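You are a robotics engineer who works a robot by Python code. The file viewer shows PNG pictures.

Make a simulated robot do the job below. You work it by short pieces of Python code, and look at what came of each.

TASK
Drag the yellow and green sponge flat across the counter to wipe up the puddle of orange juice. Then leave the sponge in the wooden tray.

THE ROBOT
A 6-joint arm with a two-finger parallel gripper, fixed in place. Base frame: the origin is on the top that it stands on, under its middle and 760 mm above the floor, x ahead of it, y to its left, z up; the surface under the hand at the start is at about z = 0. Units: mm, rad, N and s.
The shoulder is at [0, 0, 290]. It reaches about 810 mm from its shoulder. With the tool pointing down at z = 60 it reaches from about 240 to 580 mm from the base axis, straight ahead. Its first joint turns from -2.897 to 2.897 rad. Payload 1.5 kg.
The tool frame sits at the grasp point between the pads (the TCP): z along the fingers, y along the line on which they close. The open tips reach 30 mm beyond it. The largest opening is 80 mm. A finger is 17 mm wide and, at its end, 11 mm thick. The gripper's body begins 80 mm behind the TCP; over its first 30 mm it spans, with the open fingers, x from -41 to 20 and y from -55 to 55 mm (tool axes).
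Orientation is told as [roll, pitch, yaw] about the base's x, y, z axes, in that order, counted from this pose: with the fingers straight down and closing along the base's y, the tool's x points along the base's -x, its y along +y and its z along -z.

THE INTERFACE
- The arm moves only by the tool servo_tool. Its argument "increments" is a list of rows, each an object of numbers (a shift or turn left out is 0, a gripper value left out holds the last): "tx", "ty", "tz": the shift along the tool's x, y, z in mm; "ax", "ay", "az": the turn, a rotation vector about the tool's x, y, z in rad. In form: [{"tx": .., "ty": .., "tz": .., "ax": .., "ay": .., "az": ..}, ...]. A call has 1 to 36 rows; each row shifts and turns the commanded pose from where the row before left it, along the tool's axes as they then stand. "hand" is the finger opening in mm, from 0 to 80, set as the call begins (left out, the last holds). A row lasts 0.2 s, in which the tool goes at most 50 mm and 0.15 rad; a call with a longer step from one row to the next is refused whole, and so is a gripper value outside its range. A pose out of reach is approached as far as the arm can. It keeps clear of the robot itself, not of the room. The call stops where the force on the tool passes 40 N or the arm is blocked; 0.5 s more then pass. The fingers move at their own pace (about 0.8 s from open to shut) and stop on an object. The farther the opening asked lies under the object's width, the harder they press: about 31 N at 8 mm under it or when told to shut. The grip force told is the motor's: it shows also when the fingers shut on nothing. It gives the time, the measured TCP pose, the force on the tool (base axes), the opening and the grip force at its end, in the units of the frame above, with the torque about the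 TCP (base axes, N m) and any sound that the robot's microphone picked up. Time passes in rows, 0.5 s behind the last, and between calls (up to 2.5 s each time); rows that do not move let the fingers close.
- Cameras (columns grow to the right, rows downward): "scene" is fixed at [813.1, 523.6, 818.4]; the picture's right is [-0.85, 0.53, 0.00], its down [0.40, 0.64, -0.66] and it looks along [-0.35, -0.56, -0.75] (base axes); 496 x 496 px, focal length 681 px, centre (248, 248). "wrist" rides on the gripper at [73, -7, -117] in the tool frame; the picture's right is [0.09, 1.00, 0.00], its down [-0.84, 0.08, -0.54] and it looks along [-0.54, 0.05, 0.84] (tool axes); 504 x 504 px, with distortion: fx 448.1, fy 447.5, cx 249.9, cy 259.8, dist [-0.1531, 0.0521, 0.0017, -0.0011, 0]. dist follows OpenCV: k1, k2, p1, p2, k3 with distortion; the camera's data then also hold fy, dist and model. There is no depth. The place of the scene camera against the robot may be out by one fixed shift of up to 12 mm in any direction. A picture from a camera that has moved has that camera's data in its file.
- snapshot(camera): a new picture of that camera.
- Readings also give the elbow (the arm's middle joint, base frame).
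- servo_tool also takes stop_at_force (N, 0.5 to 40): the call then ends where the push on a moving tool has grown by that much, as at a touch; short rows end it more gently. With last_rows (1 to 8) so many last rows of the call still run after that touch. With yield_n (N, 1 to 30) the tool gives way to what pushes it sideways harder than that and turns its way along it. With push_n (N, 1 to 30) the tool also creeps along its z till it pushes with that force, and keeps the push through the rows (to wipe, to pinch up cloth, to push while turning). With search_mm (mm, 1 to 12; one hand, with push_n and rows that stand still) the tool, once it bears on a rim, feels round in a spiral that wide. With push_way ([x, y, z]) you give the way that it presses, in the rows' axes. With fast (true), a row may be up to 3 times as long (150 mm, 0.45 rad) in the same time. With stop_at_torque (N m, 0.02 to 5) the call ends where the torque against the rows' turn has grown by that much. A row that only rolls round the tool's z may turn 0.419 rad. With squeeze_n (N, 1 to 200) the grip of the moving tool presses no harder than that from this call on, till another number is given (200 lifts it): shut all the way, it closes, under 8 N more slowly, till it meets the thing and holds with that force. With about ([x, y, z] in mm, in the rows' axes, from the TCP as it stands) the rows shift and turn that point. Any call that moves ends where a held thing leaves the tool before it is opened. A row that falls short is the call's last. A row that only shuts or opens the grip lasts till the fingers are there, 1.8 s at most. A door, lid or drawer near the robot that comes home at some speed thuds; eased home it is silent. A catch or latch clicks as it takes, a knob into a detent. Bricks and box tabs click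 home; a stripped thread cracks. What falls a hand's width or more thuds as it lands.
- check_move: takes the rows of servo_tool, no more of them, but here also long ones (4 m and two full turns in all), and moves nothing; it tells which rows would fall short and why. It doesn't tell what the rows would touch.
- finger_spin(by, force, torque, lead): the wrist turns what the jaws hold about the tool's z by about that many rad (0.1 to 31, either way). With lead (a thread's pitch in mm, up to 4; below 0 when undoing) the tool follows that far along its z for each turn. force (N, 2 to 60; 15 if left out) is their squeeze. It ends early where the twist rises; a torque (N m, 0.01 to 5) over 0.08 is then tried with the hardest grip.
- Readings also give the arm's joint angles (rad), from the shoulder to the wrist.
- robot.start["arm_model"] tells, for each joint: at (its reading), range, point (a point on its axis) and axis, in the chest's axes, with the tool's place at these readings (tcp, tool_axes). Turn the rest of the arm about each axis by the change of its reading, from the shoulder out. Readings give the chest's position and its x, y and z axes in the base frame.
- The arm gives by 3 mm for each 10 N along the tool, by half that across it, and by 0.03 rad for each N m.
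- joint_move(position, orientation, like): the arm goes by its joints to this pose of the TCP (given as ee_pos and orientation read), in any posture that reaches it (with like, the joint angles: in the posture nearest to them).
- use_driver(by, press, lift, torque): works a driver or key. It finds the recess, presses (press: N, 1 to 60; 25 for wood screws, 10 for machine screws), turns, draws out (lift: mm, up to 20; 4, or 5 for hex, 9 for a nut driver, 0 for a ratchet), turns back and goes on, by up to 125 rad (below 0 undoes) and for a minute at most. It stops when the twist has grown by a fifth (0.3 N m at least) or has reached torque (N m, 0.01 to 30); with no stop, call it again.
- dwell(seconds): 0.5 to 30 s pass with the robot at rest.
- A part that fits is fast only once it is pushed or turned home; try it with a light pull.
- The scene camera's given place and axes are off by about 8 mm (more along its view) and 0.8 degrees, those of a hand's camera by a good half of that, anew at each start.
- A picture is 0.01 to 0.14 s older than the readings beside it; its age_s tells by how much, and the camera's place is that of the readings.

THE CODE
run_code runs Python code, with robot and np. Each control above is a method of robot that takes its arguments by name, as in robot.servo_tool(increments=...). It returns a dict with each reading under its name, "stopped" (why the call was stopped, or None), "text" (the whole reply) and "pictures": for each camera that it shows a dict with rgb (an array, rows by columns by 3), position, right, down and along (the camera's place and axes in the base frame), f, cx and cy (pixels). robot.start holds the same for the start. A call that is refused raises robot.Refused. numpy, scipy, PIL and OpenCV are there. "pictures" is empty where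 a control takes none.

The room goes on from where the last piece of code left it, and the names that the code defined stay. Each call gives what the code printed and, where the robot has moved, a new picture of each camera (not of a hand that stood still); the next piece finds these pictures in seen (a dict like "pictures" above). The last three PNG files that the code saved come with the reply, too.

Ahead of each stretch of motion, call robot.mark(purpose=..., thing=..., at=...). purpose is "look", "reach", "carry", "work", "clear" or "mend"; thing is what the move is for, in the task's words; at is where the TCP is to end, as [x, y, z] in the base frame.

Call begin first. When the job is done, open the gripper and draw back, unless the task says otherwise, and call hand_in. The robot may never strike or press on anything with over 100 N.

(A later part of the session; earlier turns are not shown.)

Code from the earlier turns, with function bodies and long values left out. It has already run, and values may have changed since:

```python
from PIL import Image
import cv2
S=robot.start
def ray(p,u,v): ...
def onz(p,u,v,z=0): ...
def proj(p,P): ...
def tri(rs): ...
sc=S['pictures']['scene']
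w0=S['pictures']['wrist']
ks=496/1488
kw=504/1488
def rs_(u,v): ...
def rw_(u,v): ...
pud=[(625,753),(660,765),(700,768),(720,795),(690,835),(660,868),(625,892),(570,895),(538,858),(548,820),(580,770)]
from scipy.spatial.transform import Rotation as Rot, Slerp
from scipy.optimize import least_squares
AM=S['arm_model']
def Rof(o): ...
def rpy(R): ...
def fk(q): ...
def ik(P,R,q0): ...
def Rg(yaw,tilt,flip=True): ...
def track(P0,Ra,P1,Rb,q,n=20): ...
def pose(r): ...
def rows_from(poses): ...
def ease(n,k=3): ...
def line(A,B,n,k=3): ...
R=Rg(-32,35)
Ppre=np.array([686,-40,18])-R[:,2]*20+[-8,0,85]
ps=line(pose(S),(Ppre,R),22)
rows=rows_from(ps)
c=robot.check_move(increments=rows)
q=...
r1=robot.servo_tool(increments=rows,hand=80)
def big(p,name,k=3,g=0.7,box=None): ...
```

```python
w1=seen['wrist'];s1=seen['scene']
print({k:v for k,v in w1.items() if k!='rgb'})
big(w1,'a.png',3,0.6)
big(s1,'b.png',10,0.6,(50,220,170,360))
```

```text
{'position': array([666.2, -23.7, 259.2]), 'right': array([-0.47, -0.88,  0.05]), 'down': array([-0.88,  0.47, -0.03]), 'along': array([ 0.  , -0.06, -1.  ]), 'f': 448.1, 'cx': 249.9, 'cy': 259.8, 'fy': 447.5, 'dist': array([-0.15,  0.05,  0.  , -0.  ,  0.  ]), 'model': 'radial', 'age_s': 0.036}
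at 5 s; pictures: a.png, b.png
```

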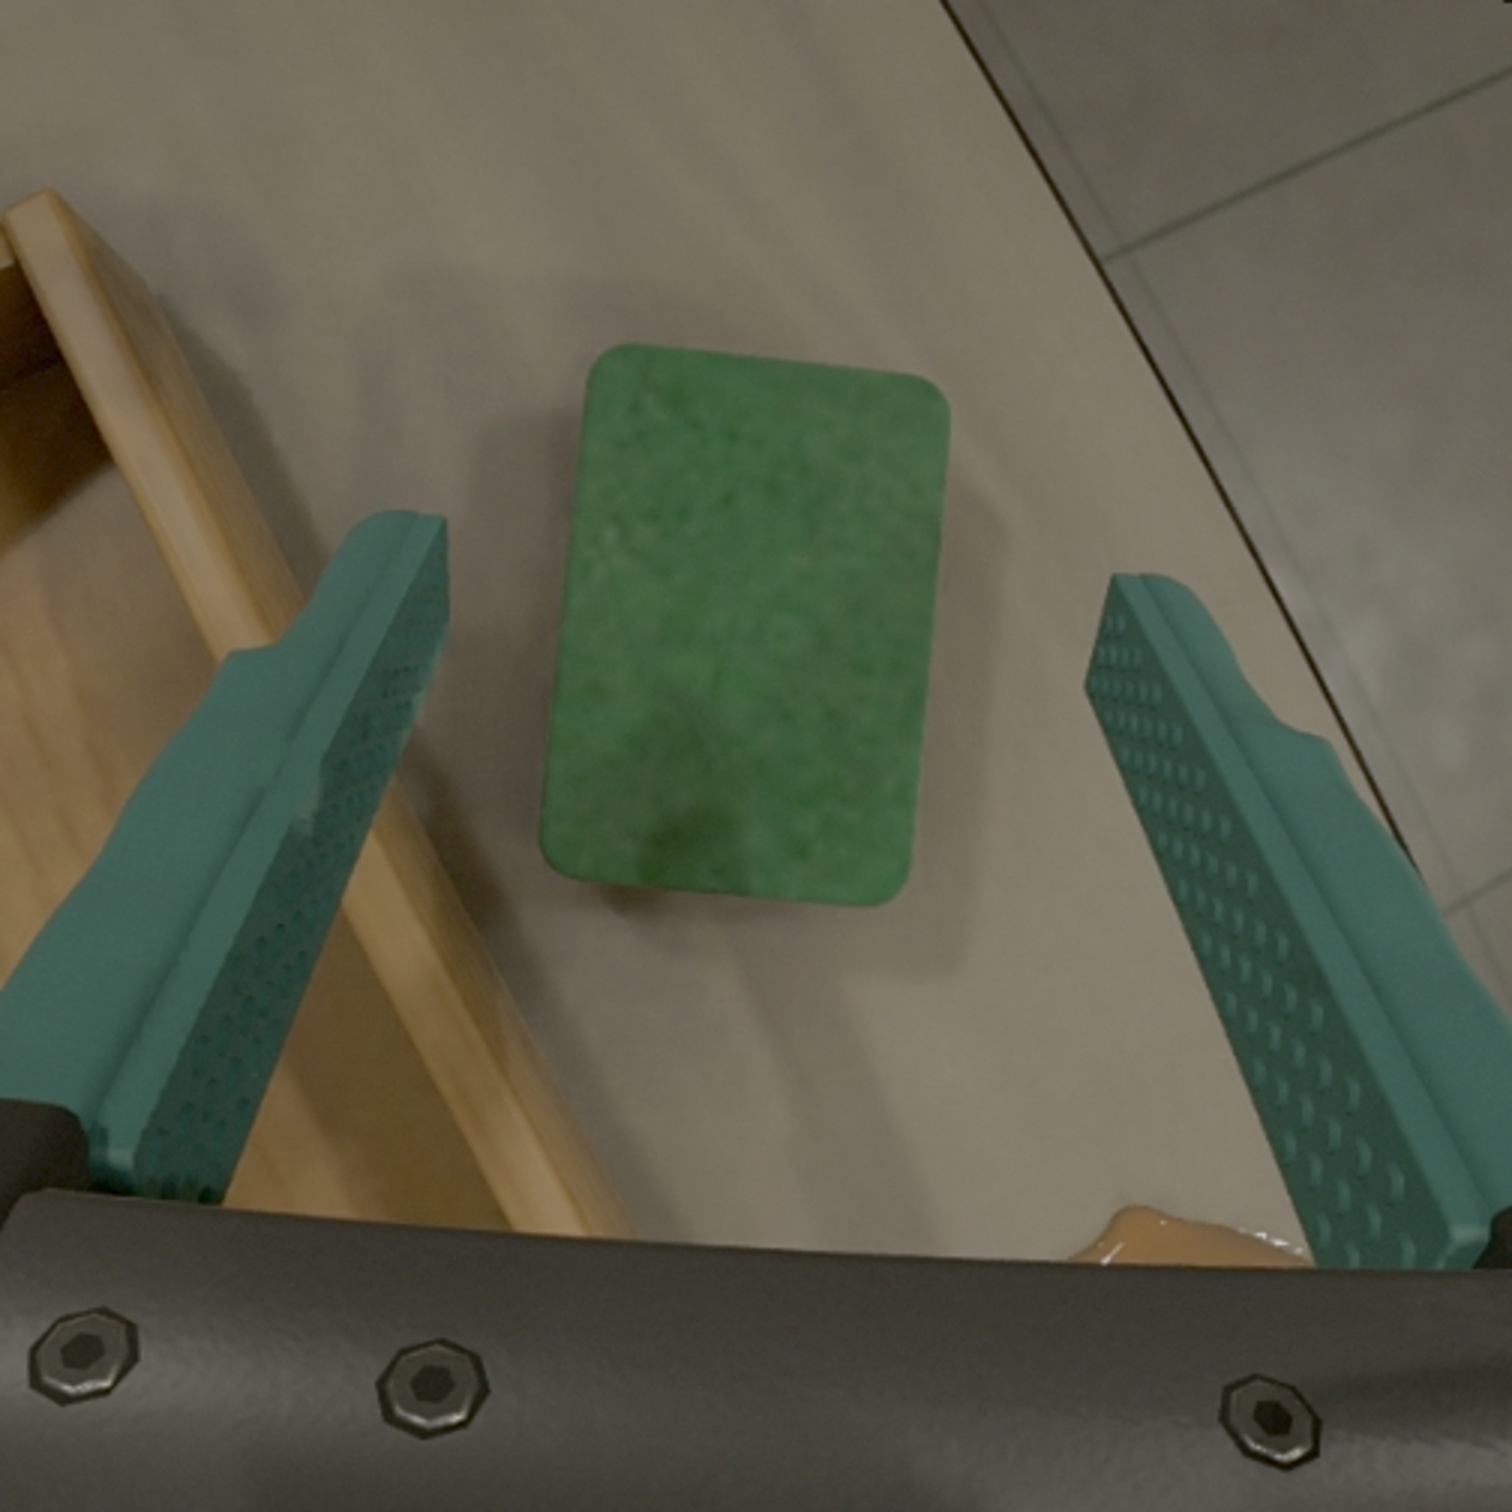

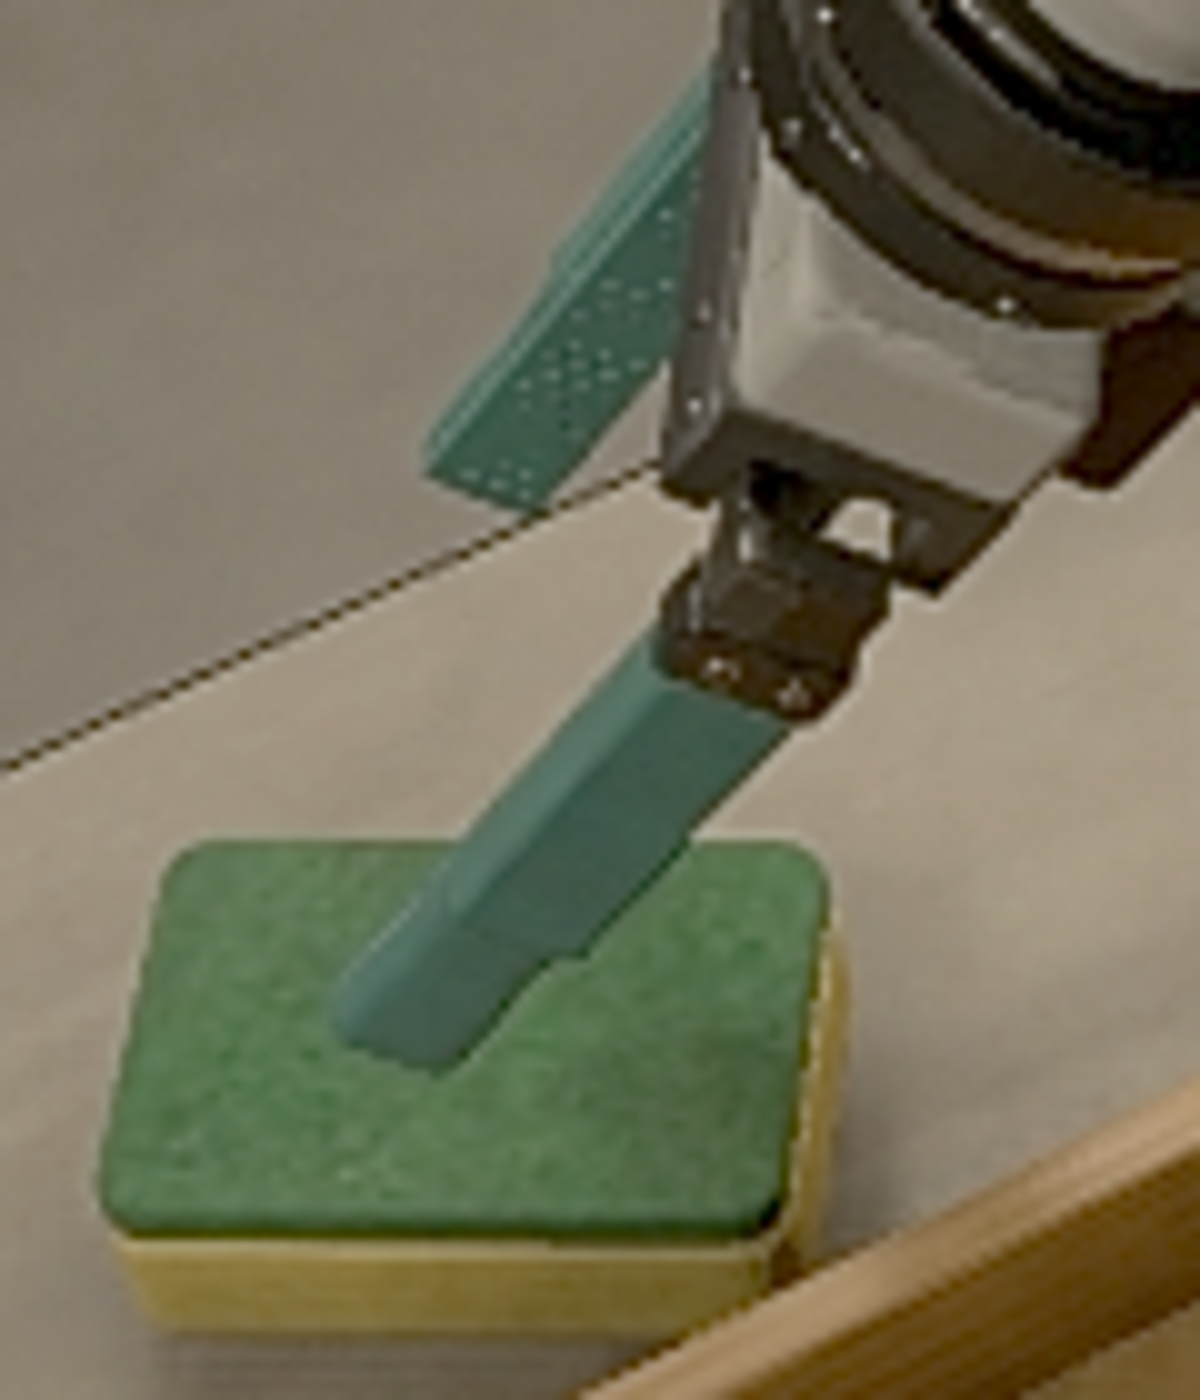

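```python
def adj(p,d):
    q=dict(p);M=np.c_[p['right'],p['down'],p['along']]
    q['position']=p['position']+M@d[:3]
    M2=M@Rot.from_rotvec(d[3:]).as_matrix()
    q['right'],q['down'],q['along']=M2.T;return q
T0=pose(S);T1=pose(r1)
def tp(T,v):return T[0]+T[1]@np.array(v,float)
def unpack(x):
    return x[:6],x[6:12],x[12:]
def res(x,show=False):
    ds,dw,g=unpack(x)
    cs=adj(sc,ds);c0=adj(w0,dw);c1=adj(w1,dw)
    fw,ax,ay,bx,by,th,sx,sy,sa,sl,sw,sh,p1x,p1y,p2x,p2y,zc,e0,e1=g
    out=[]
    def ob(c,P,uv,s=0.7):
        e=(proj(c,P)-np.array(uv))/s;out.extend(e)
        if show:print(np.array(P),e*s)
    ob(c1,tp(T1,[fw,-40,30]),(444/3,516/3));ob(c1,tp(T1,[-fw,-40,30]),(450/3,630/3))
    ob(c1,tp(T1,[fw,40,30]),(1113/3,574/3));ob(c1,tp(T1,[-fw,40,30]),(1085/3,688/3))
    ob(cs,tp(T1,[fw,40,30]),(92.2,267.3));ob(cs,tp(T1,[-fw,40,30]),(103.8,271.3))
    ob(cs,tp(T0,[-fw,-40,30]),(392.3,173.7));ob(cs,tp(T0,[fw,-40,30]),(401.3,169.7))
    ob(cs,[ax,ay,th],(965/3,747/3));ob(c0,[ax,ay,th],(324*kw,407*kw));ob(c0,[ax,ay,zc],(362*kw,361*kw),1)
    ob(cs,[bx,by,th],(93/3,1203/3));ob(c1,[bx,by,th],(52/3,187/3),1);ob(c1,[bx,by,zc],(155/3,297/3),2.5)
    ob(cs,[p1x,p1y,zc],(568/3,895/3),1);ob(c1,[p1x,p1y,zc],(1130/3,1206/3),2)
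    ob(cs,[p2x,p2y,zc],(665/3,765/3),1.5);ob(c0,[p2x,p2y,zc],(85*kw,670*kw),1.5)
    u=np.array([np.cos(sa),np.sin(sa),0]);v=np.array([-np.sin(sa),np.cos(sa),0]);C=np.array([sx,sy,sh])
    for (a,b),uw,us in [((1,-1),(953,379),(262,229)),((-1,-1),(907,911),(1064,229)),((-1,1),(536,875),(990,690)),((1,1),(592,340),(168,685))]:
        P=C+a*u*sl/2+b*v*sw/2
        ob(c1,P,np.array(uw)/3);ob(cs,P,np.array(us)/12+[45,285])
    for c,uv in [(cs,(0,962)),(cs,(465,742)),(cs,(1170,415)),(c1,(943,0)),(c1,(1410,865))]:
        P=onz(c,uv[0]/3,uv[1]/3,zc);out.append((P[1]-e0-e1*(P[0]-500))/1.0)
    out.extend(ds[:3]/[8,8,10]);out.extend(ds[3:]/0.012);out.extend(dw[:3]/[3,3,5]);out.extend(dw[3:]/0.006);out.append(zc/2)
    return np.array(out)
x0=np.r_[np.zeros(12),8,348,28,810,28,43,690,-42,-.56,94,63,30,550,-30,460,-70,0,-150,0]
so=least_squares(res,x0,x_scale='jac');res(so.x,True)
sd=np.sqrt(np.diag(np.linalg.inv(so.jac.T@so.jac)))
np.set_printoptions(precision=3,suppress=True)
ds,dw,g=unpack(so.x);print(ds,dw)
for n,a,b in zip('fw,ax,ay,bx,by,th,sx,sy,sa,sl,sw,sh,p1x,p1y,p2x,p2y,zc,e0,e1'.split(','),g,sd[12:]):print(n,round(a,3),round(b,3))
cs=adj(sc,ds);c1=adj(w1,dw)
PUD=np.array([onz(cs,u*ks,v*ks) for u,v in pud]);print(PUD)
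print('wall top',[onz(c1,u/3,v/3,g[5]) for u,v in [(590,1235),(275,640),(515,1232)]],'wall foot',[onz(c1,u/3,v/3,0) for u,v in [(637,1238),(305,595)]])
# finger's outer outline in tool axes, on the plane x=+6
for uv in [(365,520),(280,645),(228,652),(175,730),(90,875),(0,985),(1190,590),(1285,728),(1328,740),(1420,870),(1511,1010)]:
    o,d=ray(c1,uv[0]/3,uv[1]/3);o=T1[1].T@(o-T1[0]);d=T1[1].T@d
    print(uv,o+d*(7-o[0])/d[0])
```

```text
[708.64 -12.88 100.17] [1.04 0.29]
[697.81  -6.09  91.31] [0.16 1.22]
[666.06 -80.6  100.37] [-0.53 -0.43]
[655.22 -73.82  91.51] [-0.14 -1.18]
[666.06 -80.6  100.37] [0.64 0.14]
[655.22 -73.82  91.51] [-0.43  0.09]
[314.32  95.87 231.42] [0.27 0.18]
[298.76  95.87 231.46] [ 0.76 -0.5 ]
[353.11  25.5   40.31] [0.1 1.1]
[353.11  25.5   40.31] [-0.93  0.1 ]
[353.11  25.5   -6.77] [ 1.2  -0.62]
[810.87  25.11  40.31] [-0.19 -0.34]
[810.87  25.11  40.31] [-0.23  0.37]
[810.87  25.11  -6.77] [-0.06 -1.81]
[550.25 -55.35  -6.77] [-6.6 -8. ]
[550.25 -55.35  -6.77] [-10.48   9.73]
[466.98 -79.91  -6.77] [-0.43  1.83]
[466.98 -79.91  -6.77] [-0.59 -0.73]
[710.88 -99.19  28.18] [-0.03 -0.08]
[710.88 -99.19  28.18] [0.66 0.01]
[632.23 -47.47  28.18] [ 0.11 -0.25]
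[632.23 -47.47  28.18] [-0.32  0.26]
[667.35   5.93  28.18] [-0.2   0.22]
[667.35   5.93  28.18] [ 0.36 -0.08]
[746.   -45.79  28.18] [ 0.17 -0.19]
[746.   -45.79  28.18] [0.07 0.04]
[ 8.974 -4.598  4.817 -0.008  0.003  0.01 ] [-0.808  3.733  1.338  0.    -0.009  0.   ]
fw 7.778 0.138
ax 353.11 0.805
ay 25.503 0.849
bx 810.871 0.852
by 25.111 0.644
th 40.312 1.014
sx 689.116 0.357
sy -46.628 0.374
sa -0.582 0.004
sl 94.129 0.608
sw 63.909 0.485
sh 28.181 1.285
p1x 550.253 1.158
p1y -55.35 1.174
p2x 466.978 1.664
p2y -79.908 1.755
zc -6.771 1.399
e0 -152.355 1.207
e1 0.002 0.004
[[480.623 -96.274   0.   ]
 [469.505 -79.217  -0.   ]
 [453.087 -66.079   0.   ]
 [454.083 -45.064  -0.   ]
 [480.872 -31.293   0.   ]
 [504.537 -21.695   0.   ]
 [526.845 -18.44    0.   ]
 [550.637 -31.732   0.   ]
 [552.694 -60.568   0.   ]
 [536.516 -79.133   0.   ]
 [506.22  -99.086  -0.   ]]
wall top [array([611.388,  24.229,  40.312]), array([721.064,  24.549,  40.312]), array([617.524,  34.746,  40.312])] wall foot [array([596.979,  24.992,   0.   ]), array([736.86 ,  23.914,   0.   ])]
(365, 520) [  7.    -49.706  29.175]
(280, 645) [  7.    -49.886  -3.373]
(228, 652) [  7.    -54.395  -5.524]
(175, 730) [  7.    -54.163 -20.29 ]
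(90, 875) [  7.    -52.984 -41.352]
(0, 985) [  7.    -54.124 -53.92 ]
(1190, 590) [ 7.    49.868 28.902]
(1285, 728) [ 7.    50.699 -3.991]
(1328, 740) [ 7.    54.757 -5.698]
(1420, 870) [  7.     55.323 -27.591]
(1511, 1010) [  7.     55.288 -45.662]
at 5 s; pictures: none, as the robot has not moved
```

```python
def res2(x):
    r=res(x);ds,dw,g=unpack(x)
    r[28:30]=(proj(adj(sc,ds),[g[12],g[13],g[16]])-np.array([535/3,860/3]))/1.0
    return r
so=least_squares(res2,so.x,x_scale='jac');print(so.fun.round(1))
sd=np.sqrt(np.diag(np.linalg.inv(so.jac.T@so.jac)))
ds,dw,g=unpack(so.x);print(ds,dw)
for n,a,b in zip('fw,ax,ay,bx,by,th,sx,sy,sa,sl,sw,sh,p1x,p1y,p2x,p2y,zc,e0,e1'.split(','),g,sd[12:]):print(n,round(a,3),round(b,3))
cs=adj(sc,ds);c1=adj(w1,dw)
PUD=np.array([onz(cs,u*ks,v*ks) for u,v in pud]);print(PUD)
print('wall top',[onz(c1,u/3,v/3,g[5]) for u,v in [(590,1235),(275,640),(515,1232)]],'wall foot',[onz(c1,u/3,v/3,0) for u,v in [(637,1238),(305,595)]])
SC=np.array([g[6],g[7],0]);SA=g[8]
def handpts(op):
    P=[]
    for z in np.arange(-80,30.1,1):
        t=11 if z>-4 else 15.5
        for sx in(-8.5,8.5):
            for sy in(-1,1):P.append([sx,sy*(op/2+t),z])
    for z in(-80,-110):
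        for y in np.linspace(-55,55,12):P.append([-41,y,z])
    return np.array(P)
def clear(P,R,op,wy=24.5,wh=45):
    W=P+handpts(op)@R.T
    dy=np.maximum(wy-W[:,1],W[:,1]-wy-11);dz=W[:,2]-wh
    d=np.where((dy>0)&(dz>0),np.hypot(dy,dz),np.maximum(dy,dz))
    return d.min().round(1),W[:,2].min().round(1)
u=np.array([np.cos(SA),np.sin(SA),0])
for tilt in(34,36,38):
  for du in (0,5):
    for yaw in (np.degrees(SA),-30):
      R=Rg(yaw,tilt);P=SC+[0,0,20]+u*du-R[:,2]*19
      q,e=ik(P,R,r1['joint angles'])
      print(tilt,du,round(yaw,1),P.round(1),[clear(P,R,o) for o in(80,74,64)],q[3].round(2),round(e,1))
```

```text
[ 1.2 -0.1 -0.3  1.2 -0.5  0.1 -0.1 -1.   0.7  0.  -0.9 -0.1  0.   0.2
  0.6 -0.7 -0.2  0.9 -0.7 -0.4  0.7  0.2  0.4 -1.  -0.2  0.2 -0.9 -1.6
 -0.9 -0.6 -0.4  0.7  0.2  0.3 -0.2  0.1 -0.   0.1  0.2  0.1  0.1 -0.2
 -1.   0.2 -0.4  0.4  0.4 -0.3  0.4 -0.1 -0.2  0.3  0.3 -1.3  0.3  0.3
  0.3  0.6 -0.8  0.4 -0.9  0.6  0.9 -0.2  1.3  0.3  0.3 -1.4 -0.6 -1.3]
[ 5.014 -6.482  3.877 -0.011  0.008  0.011] [-0.729  3.966  1.749  0.002 -0.009 -0.004]
fw 7.758 0.138
ax 352.745 0.805
ay 25.915 0.849
bx 810.313 0.852
by 25.265 0.642
th 40.767 1.014
sx 689.237 0.36
sy -46.767 0.377
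sa -0.578 0.004
sl 94.199 0.61
sw 63.957 0.486
sh 27.642 1.293
p1x 554.012 1.148
p1y -62.952 1.174
p2x 465.86 1.654
p2y -77.365 1.744
zc -2.617 1.39
e0 -148.503 1.198
e1 -0.002 0.004
[[480.236 -95.097   0.   ]
 [469.142 -78.057  -0.   ]
 [452.732 -64.912   0.   ]
 [453.766 -43.946   0.   ]
 [480.608 -30.265   0.   ]
 [504.316 -20.743  -0.   ]
 [526.652 -17.547   0.   ]
 [550.436 -30.868   0.   ]
 [552.431 -59.644   0.   ]
 [536.202 -78.126   0.   ]
 [505.846 -97.958   0.   ]]
wall top [array([611.477,  23.604,  40.767]), array([720.691,  24.371,  40.767]), array([617.545,  34.096,  40.767])] wall foot [array([597.021,  24.375,   0.   ]), array([736.659,  23.867,   0.   ])]
34 0 -33.1 [680.3 -41.   35.8] [(np.float64(9.4), np.float64(6.1)), (np.float64(11.7), np.float64(6.1)), (np.float64(15.6), np.float64(6.1))] 0.43 0.0
34 0 -30 [680.  -41.5  35.8] [(np.float64(9.1), np.float64(6.1)), (np.float64(11.6), np.float64(6.1)), (np.float64(15.7), np.float64(6.1))] 0.53 0.0
34 5 -33.1 [684.5 -43.7  35.8] [(np.float64(11.9), np.float64(6.1)), (np.float64(14.3), np.float64(6.1)), (np.float64(18.2), np.float64(6.1))] 0.21 0.4
34 5 -30 [684.2 -44.2  35.8] [(np.float64(11.7), np.float64(6.1)), (np.float64(14.2), np.float64(6.1)), (np.float64(18.3), np.float64(6.1))] 0.43 0.0
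36 0 -33.1 [679.9 -40.7  35.4] [(np.float64(8.5), np.float64(6.1)), (np.float64(10.8), np.float64(6.1)), (np.float64(14.7), np.float64(6.1))] 0.55 0.0
36 0 -30 [679.6 -41.2  35.4] [(np.float64(8.3), np.float64(6.1)), (np.float64(10.8), np.float64(6.1)), (np.float64(14.8), np.float64(6.1))] 0.63 0.0
36 5 -33.1 [684.1 -43.4  35.4] [(np.float64(11.0), np.float64(6.1)), (np.float64(13.4), np.float64(6.1)), (np.float64(17.2), np.float64(6.1))] 0.46 0.0
36 5 -30 [683.8 -43.9  35.4] [(np.float64(10.9), np.float64(6.1)), (np.float64(13.3), np.float64(6.1)), (np.float64(17.4), np.float64(6.1))] 0.56 0.0
38 0 -33.1 [679.4 -40.4  35. ] [(np.float64(7.6), np.float64(6.1)), (np.float64(9.9), np.float64(6.1)), (np.float64(13.7), np.float64(6.1))] 0.63 0.0
38 0 -30 [679.1 -40.9  35. ] [(np.float64(7.5), np.float64(6.1)), (np.float64(9.9), np.float64(6.1)), (np.float64(13.9), np.float64(6.1))] 0.7 0.0
38 5 -33.1 [683.6 -43.1  35. ] [(np.float64(10.1), np.float64(6.1)), (np.float64(12.4), np.float64(6.1)), (np.float64(16.2), np.float64(6.1))] 0.56 0.0
38 5 -30 [683.3 -43.7  35. ] [(np.float64(10.0), np.float64(6.1)), (np.float64(12.5), np.float64(6.1)), (np.float64(16.5), np.float64(6.1))] 0.64 0.0
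at 5 s; pictures: none, as the robot has not moved
```

```python
RG=Rg(np.degrees(SA),36);PG=SC+[0,0,19]+u*1-RG[:,2]*19
robot.mark(purpose='reach',thing='yellow and green sponge',at=PG.round(1).tolist())
r2=robot.servo_tool(increments=rows_from(line((Ppre,Rg(-32,35)),(PG,RG),9,4)),hand=76);print(PG,rpy(RG));print(r2['text'])
big(r2['pictures']['wrist'],'a.png',2,0.6)
big(r2['pictures']['scene'],'b.png',8,0.6,(40,250,200,390))
```

```text
[680.723 -41.208  34.371] [0.    0.628 2.563]
time: 6.9
ee_pos: [680.7, -40.5, 34.1]
orientation: [-0.004, 0.629, 2.557]
wrist_force: [0.2, -0.3, -0.1]
moment: [0.01, 0.02, 0.01]
width: 76.0
grip_force: 0.1
joint angles: [-0.056, 1.44, 0.0, 0.536, -0.777, 0.833, -2.379]
elbow: [299.4, 18.8, 299.2]
joints allow a turn about the tool's z of: [5.411, -0.524]
chest position: [-0.3, 0.8, 290.1]
chest axes: [[1.0, 0.0, 0.0], [0.0, 1.0, 0.0], [0.0, 0.0, 1.0]]
Traceback (most recent call last):
  File "code10", line 5, in <module>
    big(r2['pictures']['wrist'],'a.png',2,0.6)
        ~~~~~~~~~~~~~~^^^^^^^^^
KeyError: 'wrist'
at 7 s; pictures: scene, wrist
```

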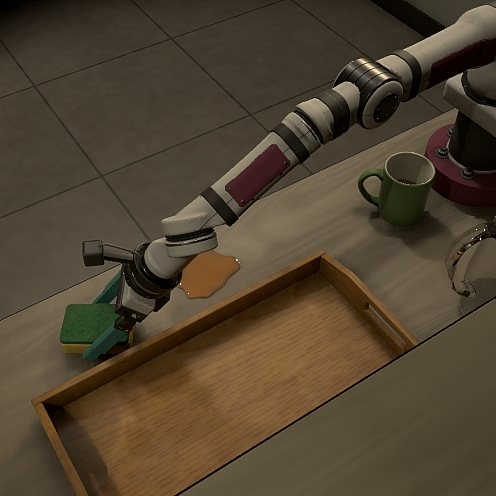

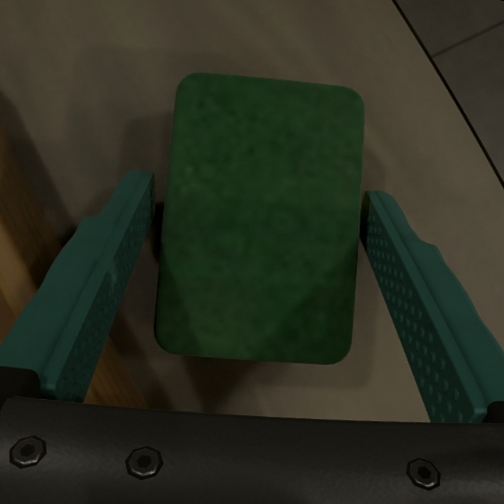

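```python
w2=seen['wrist'];s2=seen['scene']
r3=robot.servo_tool(increments=[{}],hand=54);print(r3['text'])
```

```text
time: 7.7
ee_pos: [680.8, -40.5, 34.4]
orientation: [-0.004, 0.629, 2.557]
wrist_force: [0.4, -0.3, 0.2]
mean force: [-0.05, 0.09, 0.53]
moment: [-0.01, 0.01, -0.01]
width: 55.1
grip_force: 4.1
joint angles: [-0.056, 1.438, 0.0, 0.538, -0.777, 0.833, -2.377]
elbow: [299.4, 18.8, 299.2]
joints allow a turn about the tool's z of: [5.411, -0.524]
chest position: [-0.3, 0.8, 290.1]
chest axes: [[1.0, 0.0, 0.0], [0.0, 1.0, 0.0], [0.0, 0.0, 1.0]]
at 8 s; pictures: scene, wrist
```

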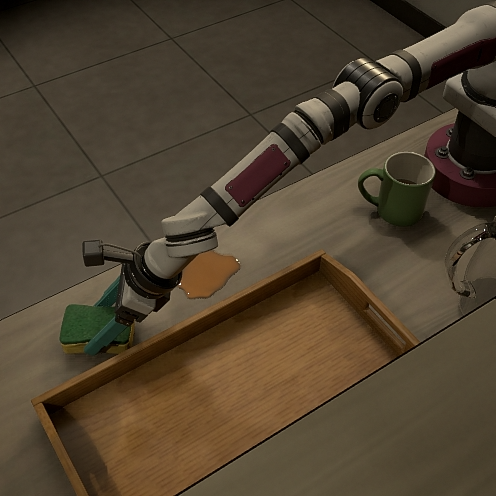

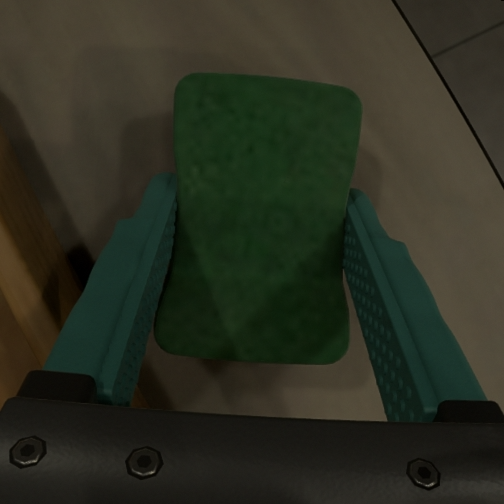

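```python
r4=robot.servo_tool(increments=[{}],hand=47);print(r4['text'])
p=robot.snapshot(camera='scene')['pictures']['scene']
big(p,'b.png',10,0.6,(45,270,165,380))
```

```text
time: 8.7
ee_pos: [680.9, -40.5, 34.3]
orientation: [-0.005, 0.631, 2.556]
wrist_force: [-0.1, 0.0, 0.6]
mean force: [-0.23, -0.2, 1.17]
moment: [-0.03, 0.0, 0.0]
width: 48.6
grip_force: 3.5
joint angles: [-0.056, 1.438, 0.0, 0.538, -0.777, 0.833, -2.377]
elbow: [299.4, 18.8, 299.2]
joints allow a turn about the tool's z of: [5.411, -0.524]
chest position: [-0.3, 0.8, 290.1]
chest axes: [[1.0, 0.0, 0.0], [0.0, 1.0, 0.0], [0.0, 0.0, 1.0]]
stopped in row 1: the held thing left the tool; the commanded pose is now the measured one
at 9 s; pictures: scene, wrist, b.png
```

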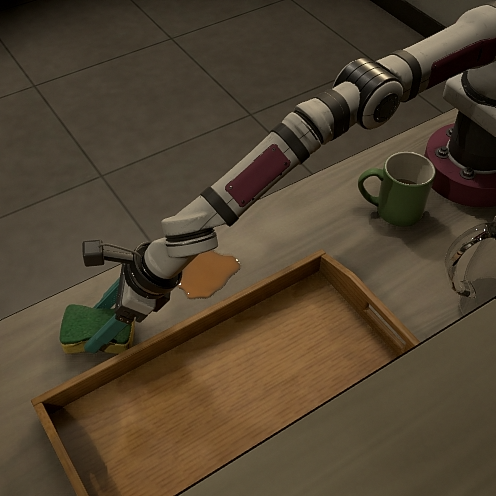

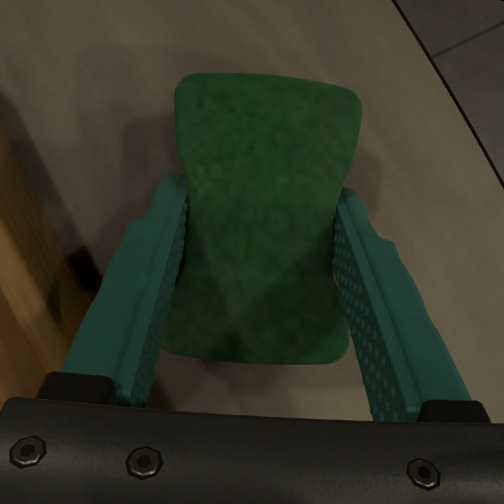

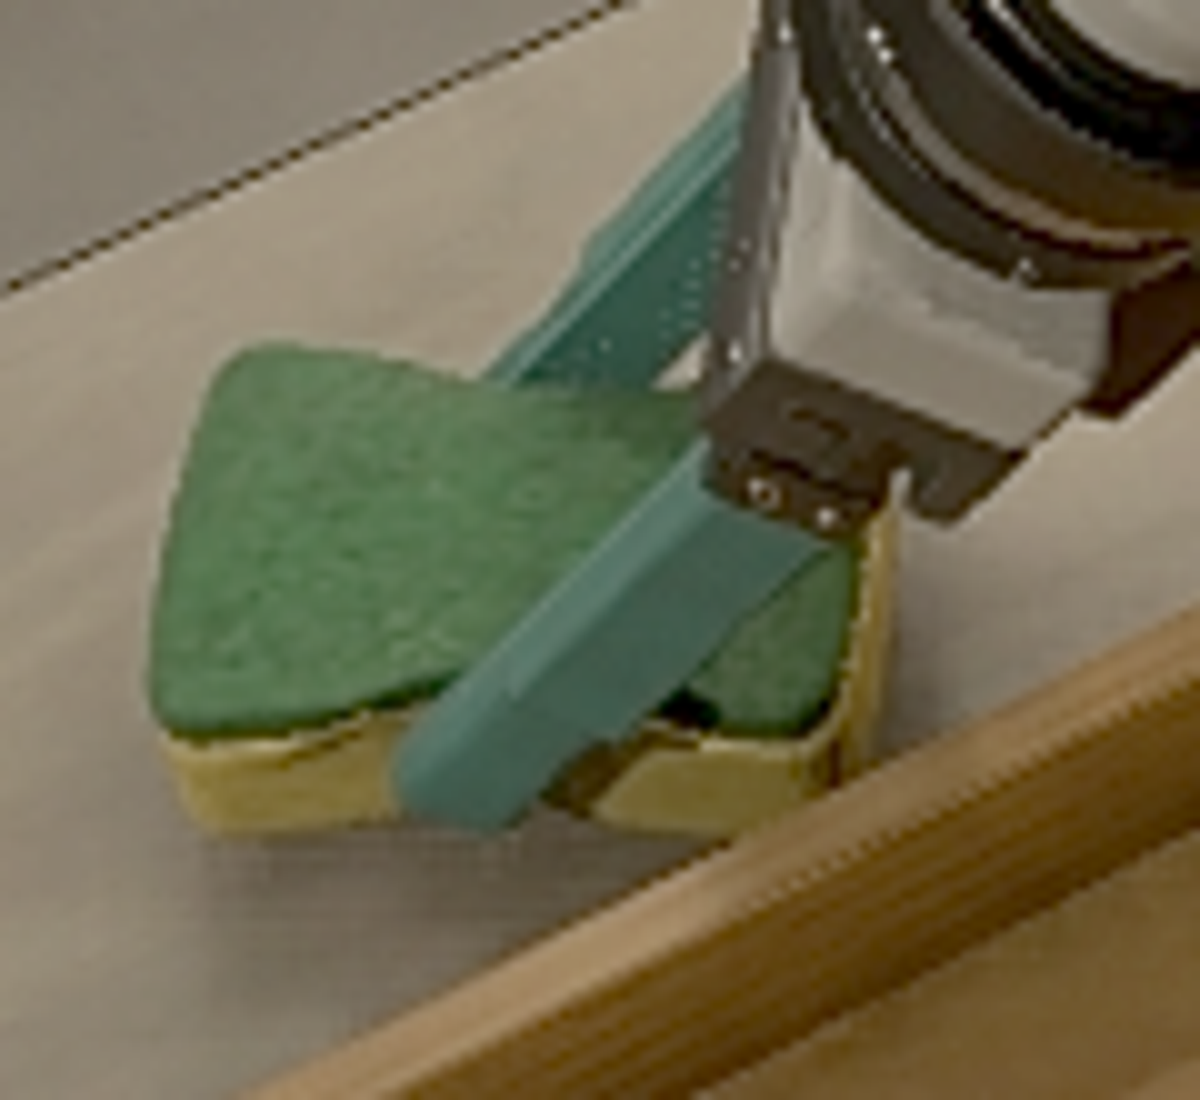

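```python
w4=seen['wrist']
T4=pose(r4)
OFF=T4[0]-SC   # TCP minus the sponge's footprint centre
def at(x,y,dz=0): return np.array([x,y,dz])+OFF
Pa=at(612,-58,-2)
robot.mark(purpose='work',thing='wipe the puddle of orange juice with the sponge',at=Pa.round(1).tolist())
r5=robot.servo_tool(increments=rows_from(line(T4,(Pa,RG),8,2)));print(Pa);print(r5['text'])
p=robot.snapshot(camera='scene')['pictures']['scene']
big(p,'b.png',8,0.6,(90,220,260,360))
```

```text
[603.663 -51.733  32.3  ]
time: 10.6
ee_pos: [604.5, -50.4, 34.9]
orientation: [-0.002, 0.629, 2.564]
wrist_force: [1.5, 0.9, 1.9]
moment: [0.02, -0.04, -0.04]
width: 49.0
grip_force: 5.6
joint angles: [-0.042, 1.098, 0.0, 1.293, -1.159, 0.471, -1.737]
elbow: [281.1, 12.7, 398.7]
joints allow a turn about the tool's z of: [4.712, -1.222]
chest position: [-0.3, 0.8, 290.1]
chest axes: [[1.0, 0.0, 0.0], [0.0, 1.0, 0.0], [0.0, 0.0, 1.0]]
at 11 s; pictures: scene, wrist, b.png
```

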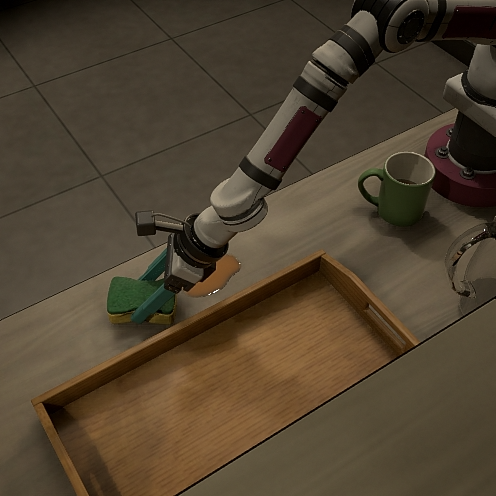

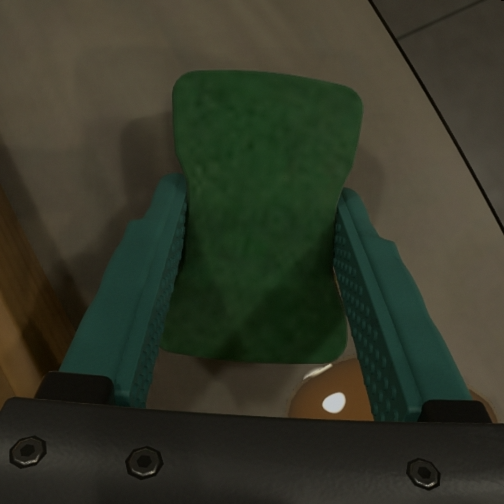

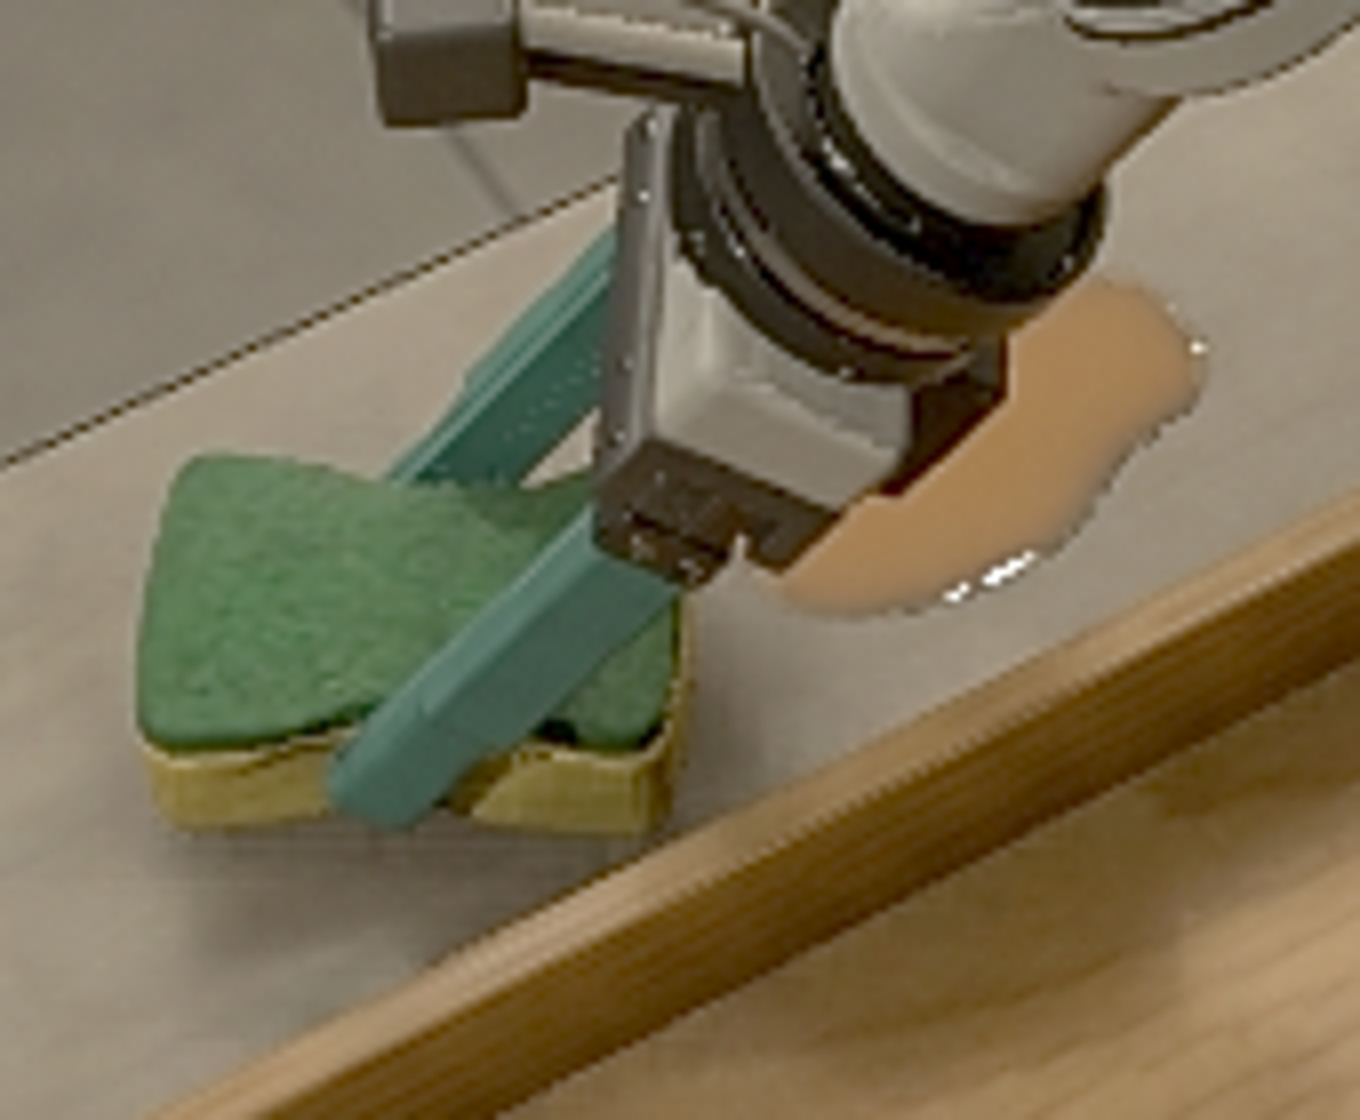

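```python
Pb=at(398,-58,-2)
DOWN=(RG.T@np.array([0,0,-1.])).tolist()
robot.mark(purpose='work',thing='wipe the puddle of orange juice with the sponge',at=Pb.round(1).tolist())
r6=robot.servo_tool(increments=rows_from(line((Pa,RG),(Pb,RG),30,2)),push_n=3,push_way=DOWN);print(Pb);print(r6['text'])
p=robot.snapshot(camera='scene')['pictures']['scene']
big(p,'b.png',6,0.7,(110,160,350,340))
```

```text
[389.663 -51.733  32.3  ]
time: 17.0
ee_pos: [390.7, -51.3, 34.0]
orientation: [-0.002, 0.628, 2.56]
wrist_force: [2.7, -0.1, 3.5]
moment: [-0.01, -0.06, 0.02]
width: 49.0
grip_force: 5.1
joint angles: [-0.079, 0.742, 0.0, 2.307, -2.56, 0.648, -0.272]
elbow: [224.5, 18.1, 490.5]
joints allow a turn about the tool's z of: [3.142, -2.618]
chest position: [-0.3, 0.8, 290.1]
chest axes: [[1.0, 0.0, 0.0], [0.0, 1.0, 0.0], [0.0, 0.0, 1.0]]
at 17 s; pictures: scene, wrist, b.png
```

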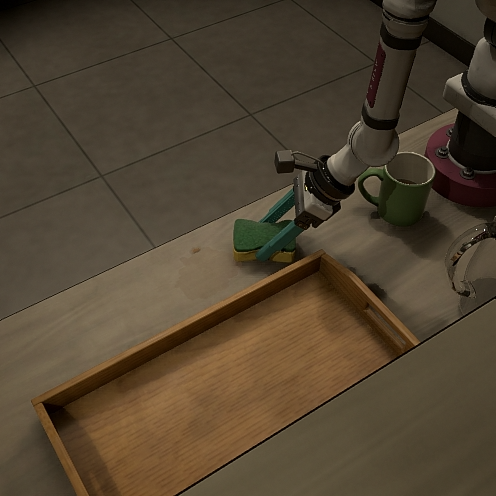

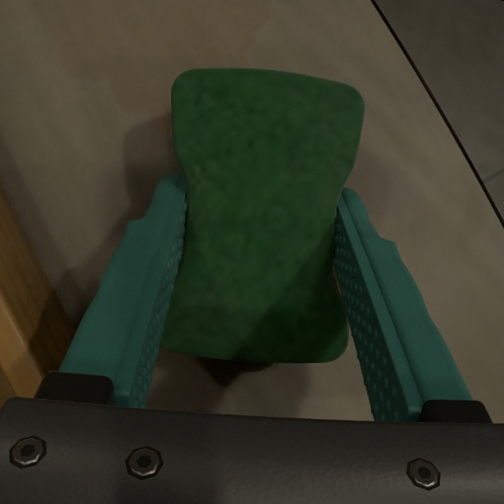

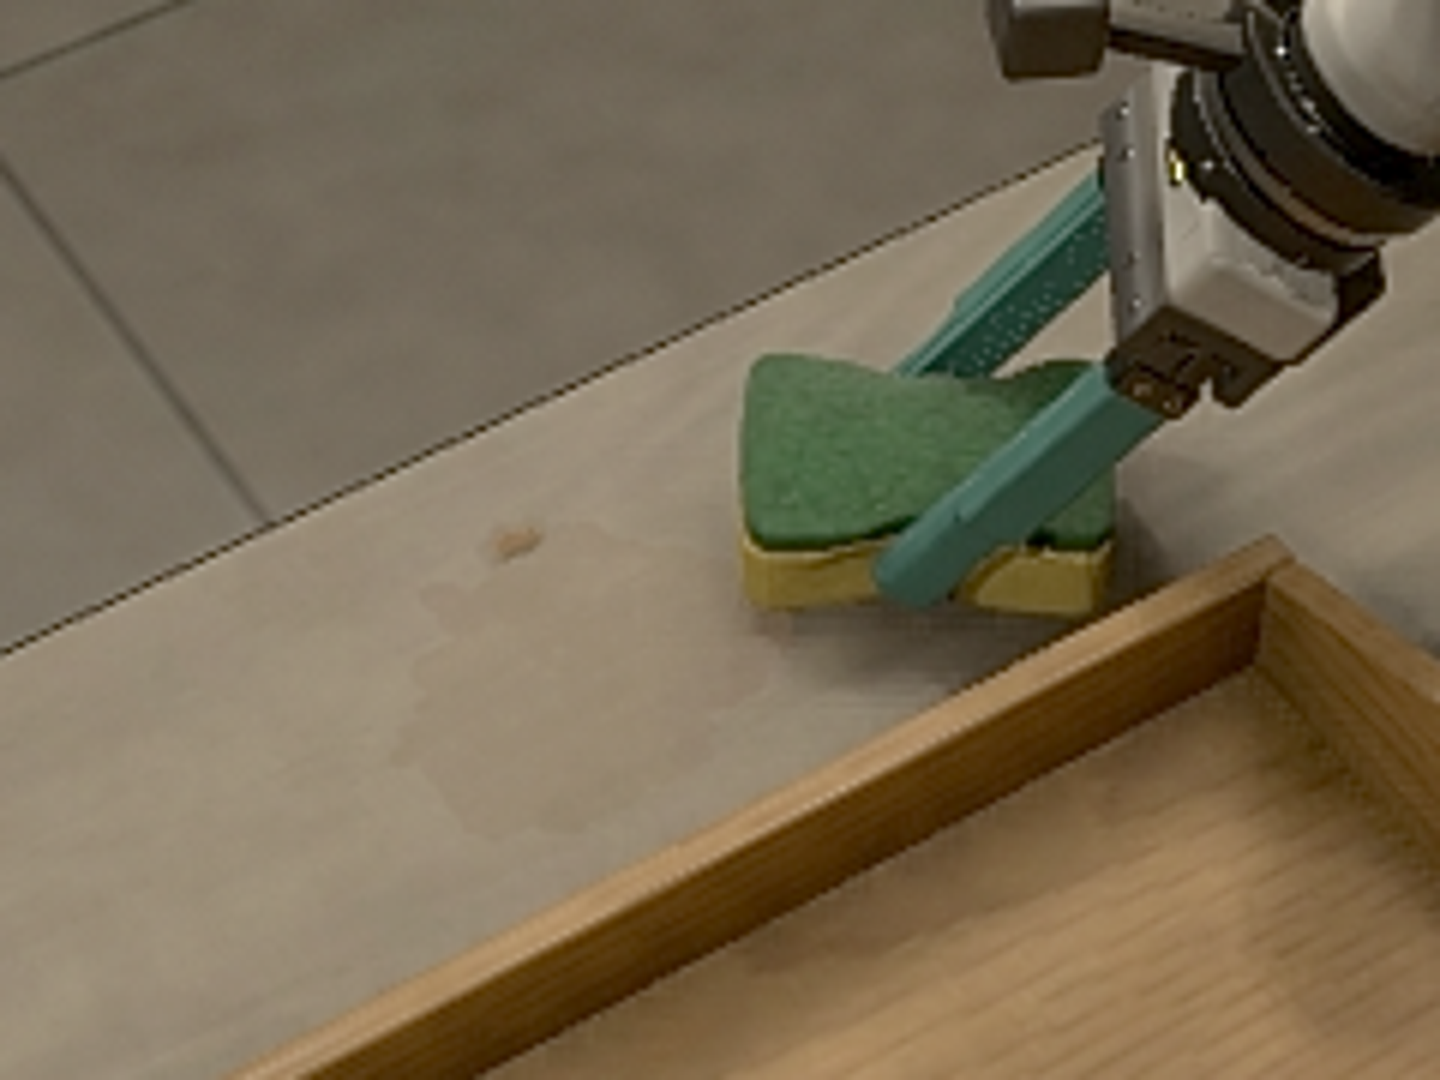

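```python
def avg(cam,n=6):
    ps=[robot.snapshot(camera=cam)['pictures'][cam] for _ in range(n)]
    q=dict(ps[-1]);q['rgb']=np.mean([p['rgb'] for p in ps],0);return q
def topview(rgb,name,x0=320,x1=680,y0=-160,y1=30,k=4,gain=3):
    X,Y=np.meshgrid(np.arange(x0,x1,1/k),np.arange(y1,y0,-1/k))
    Q=np.stack([X,Y,0*X],-1)-cs['position'];d=Q@cs['along']
    U=cs['cx']+cs['f']*(Q@cs['right'])/d-.5;V=cs['cy']+cs['f']*(Q@cs['down'])/d-.5
    im=cv2.remap(np.float32(rgb),np.float32(U),np.float32(V),cv2.INTER_CUBIC)
    im=np.clip((im-np.median(im.reshape(-1,3),0))*gain+140,0,255).astype(np.uint8).copy()
    for x in range(350,x1,50):
        cv2.putText(im,str(x),((x-x0)*k-15,15),0,.5,(255,0,0));
        for y in range(-150,y1,25):
            cv2.circle(im,((x-x0)*k,(y1-y)*k),2,(0,0,255),-1);cv2.putText(im,str(y),(0,(y1-y)*k),0,.5,(255,0,0))
    Image.fromarray(im).save(name)
s6=avg('scene');topview(s6['rgb'],'a.png')
print(onz(cs,110+515/6,160+540/6))
```

```text
[ 495.684 -107.645    0.   ]
at 17 s; pictures: a.png
```

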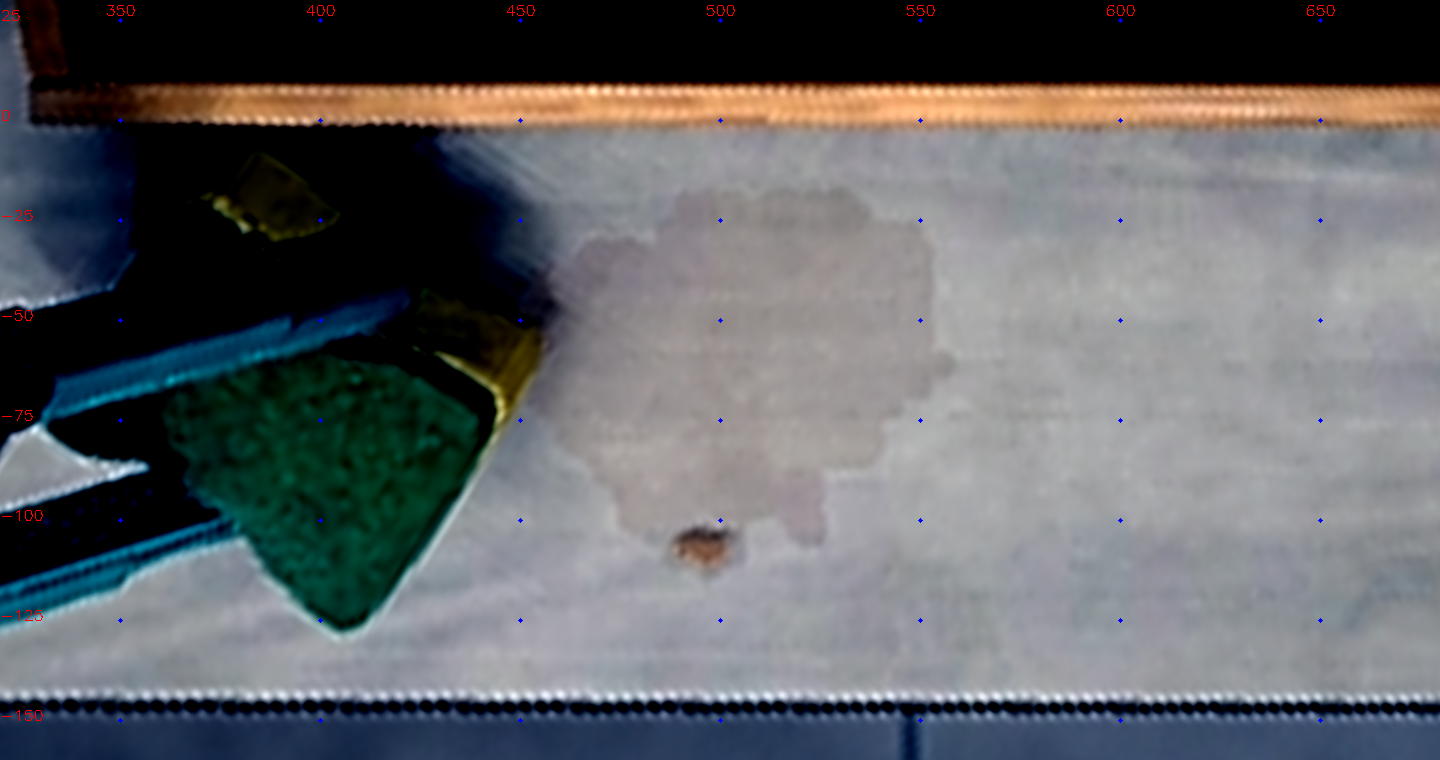

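```python
def sm(t): t=np.clip(t,0,1);return t*t*(3-2*t)
xs=398+(592-398)*ease(27,2)
ps=[(at(x,-58-26*sm((x-398)/55),-2),RG) for x in xs]
Pc=ps[-1][0]
robot.mark(purpose='work',thing='wipe the puddle of orange juice with the sponge',at=Pc.round(1).tolist())
r7=robot.servo_tool(increments=rows_from(ps),push_n=3,push_way=DOWN);print(Pc);print(r7['text'])
s7=avg('scene');topview(s7['rgb'],'a.png')
big(s7,'b.png',6,0.7,(90,160,330,340))
```

```text
[583.663 -77.733  32.3  ]
time: 22.8
ee_pos: [584.7, -76.9, 32.8]
orientation: [0.004, 0.625, 2.564]
wrist_force: [-1.9, 0.2, 2.7]
moment: [-0.03, 0.06, -0.01]
width: 49.0
grip_force: 5.7
joint angles: [0.009, 1.049, 0.0, 1.407, -1.276, 0.408, -1.614]
elbow: [277.4, -0.6, 414.2]
joints allow a turn about the tool's z of: [4.538, -1.396]
chest position: [-0.3, 0.8, 290.1]
chest axes: [[1.0, 0.0, 0.0001], [0.0, 1.0, 0.0], [-0.0001, 0.0, 1.0]]
at 23 s; pictures: scene, wrist, a.png, b.png
```

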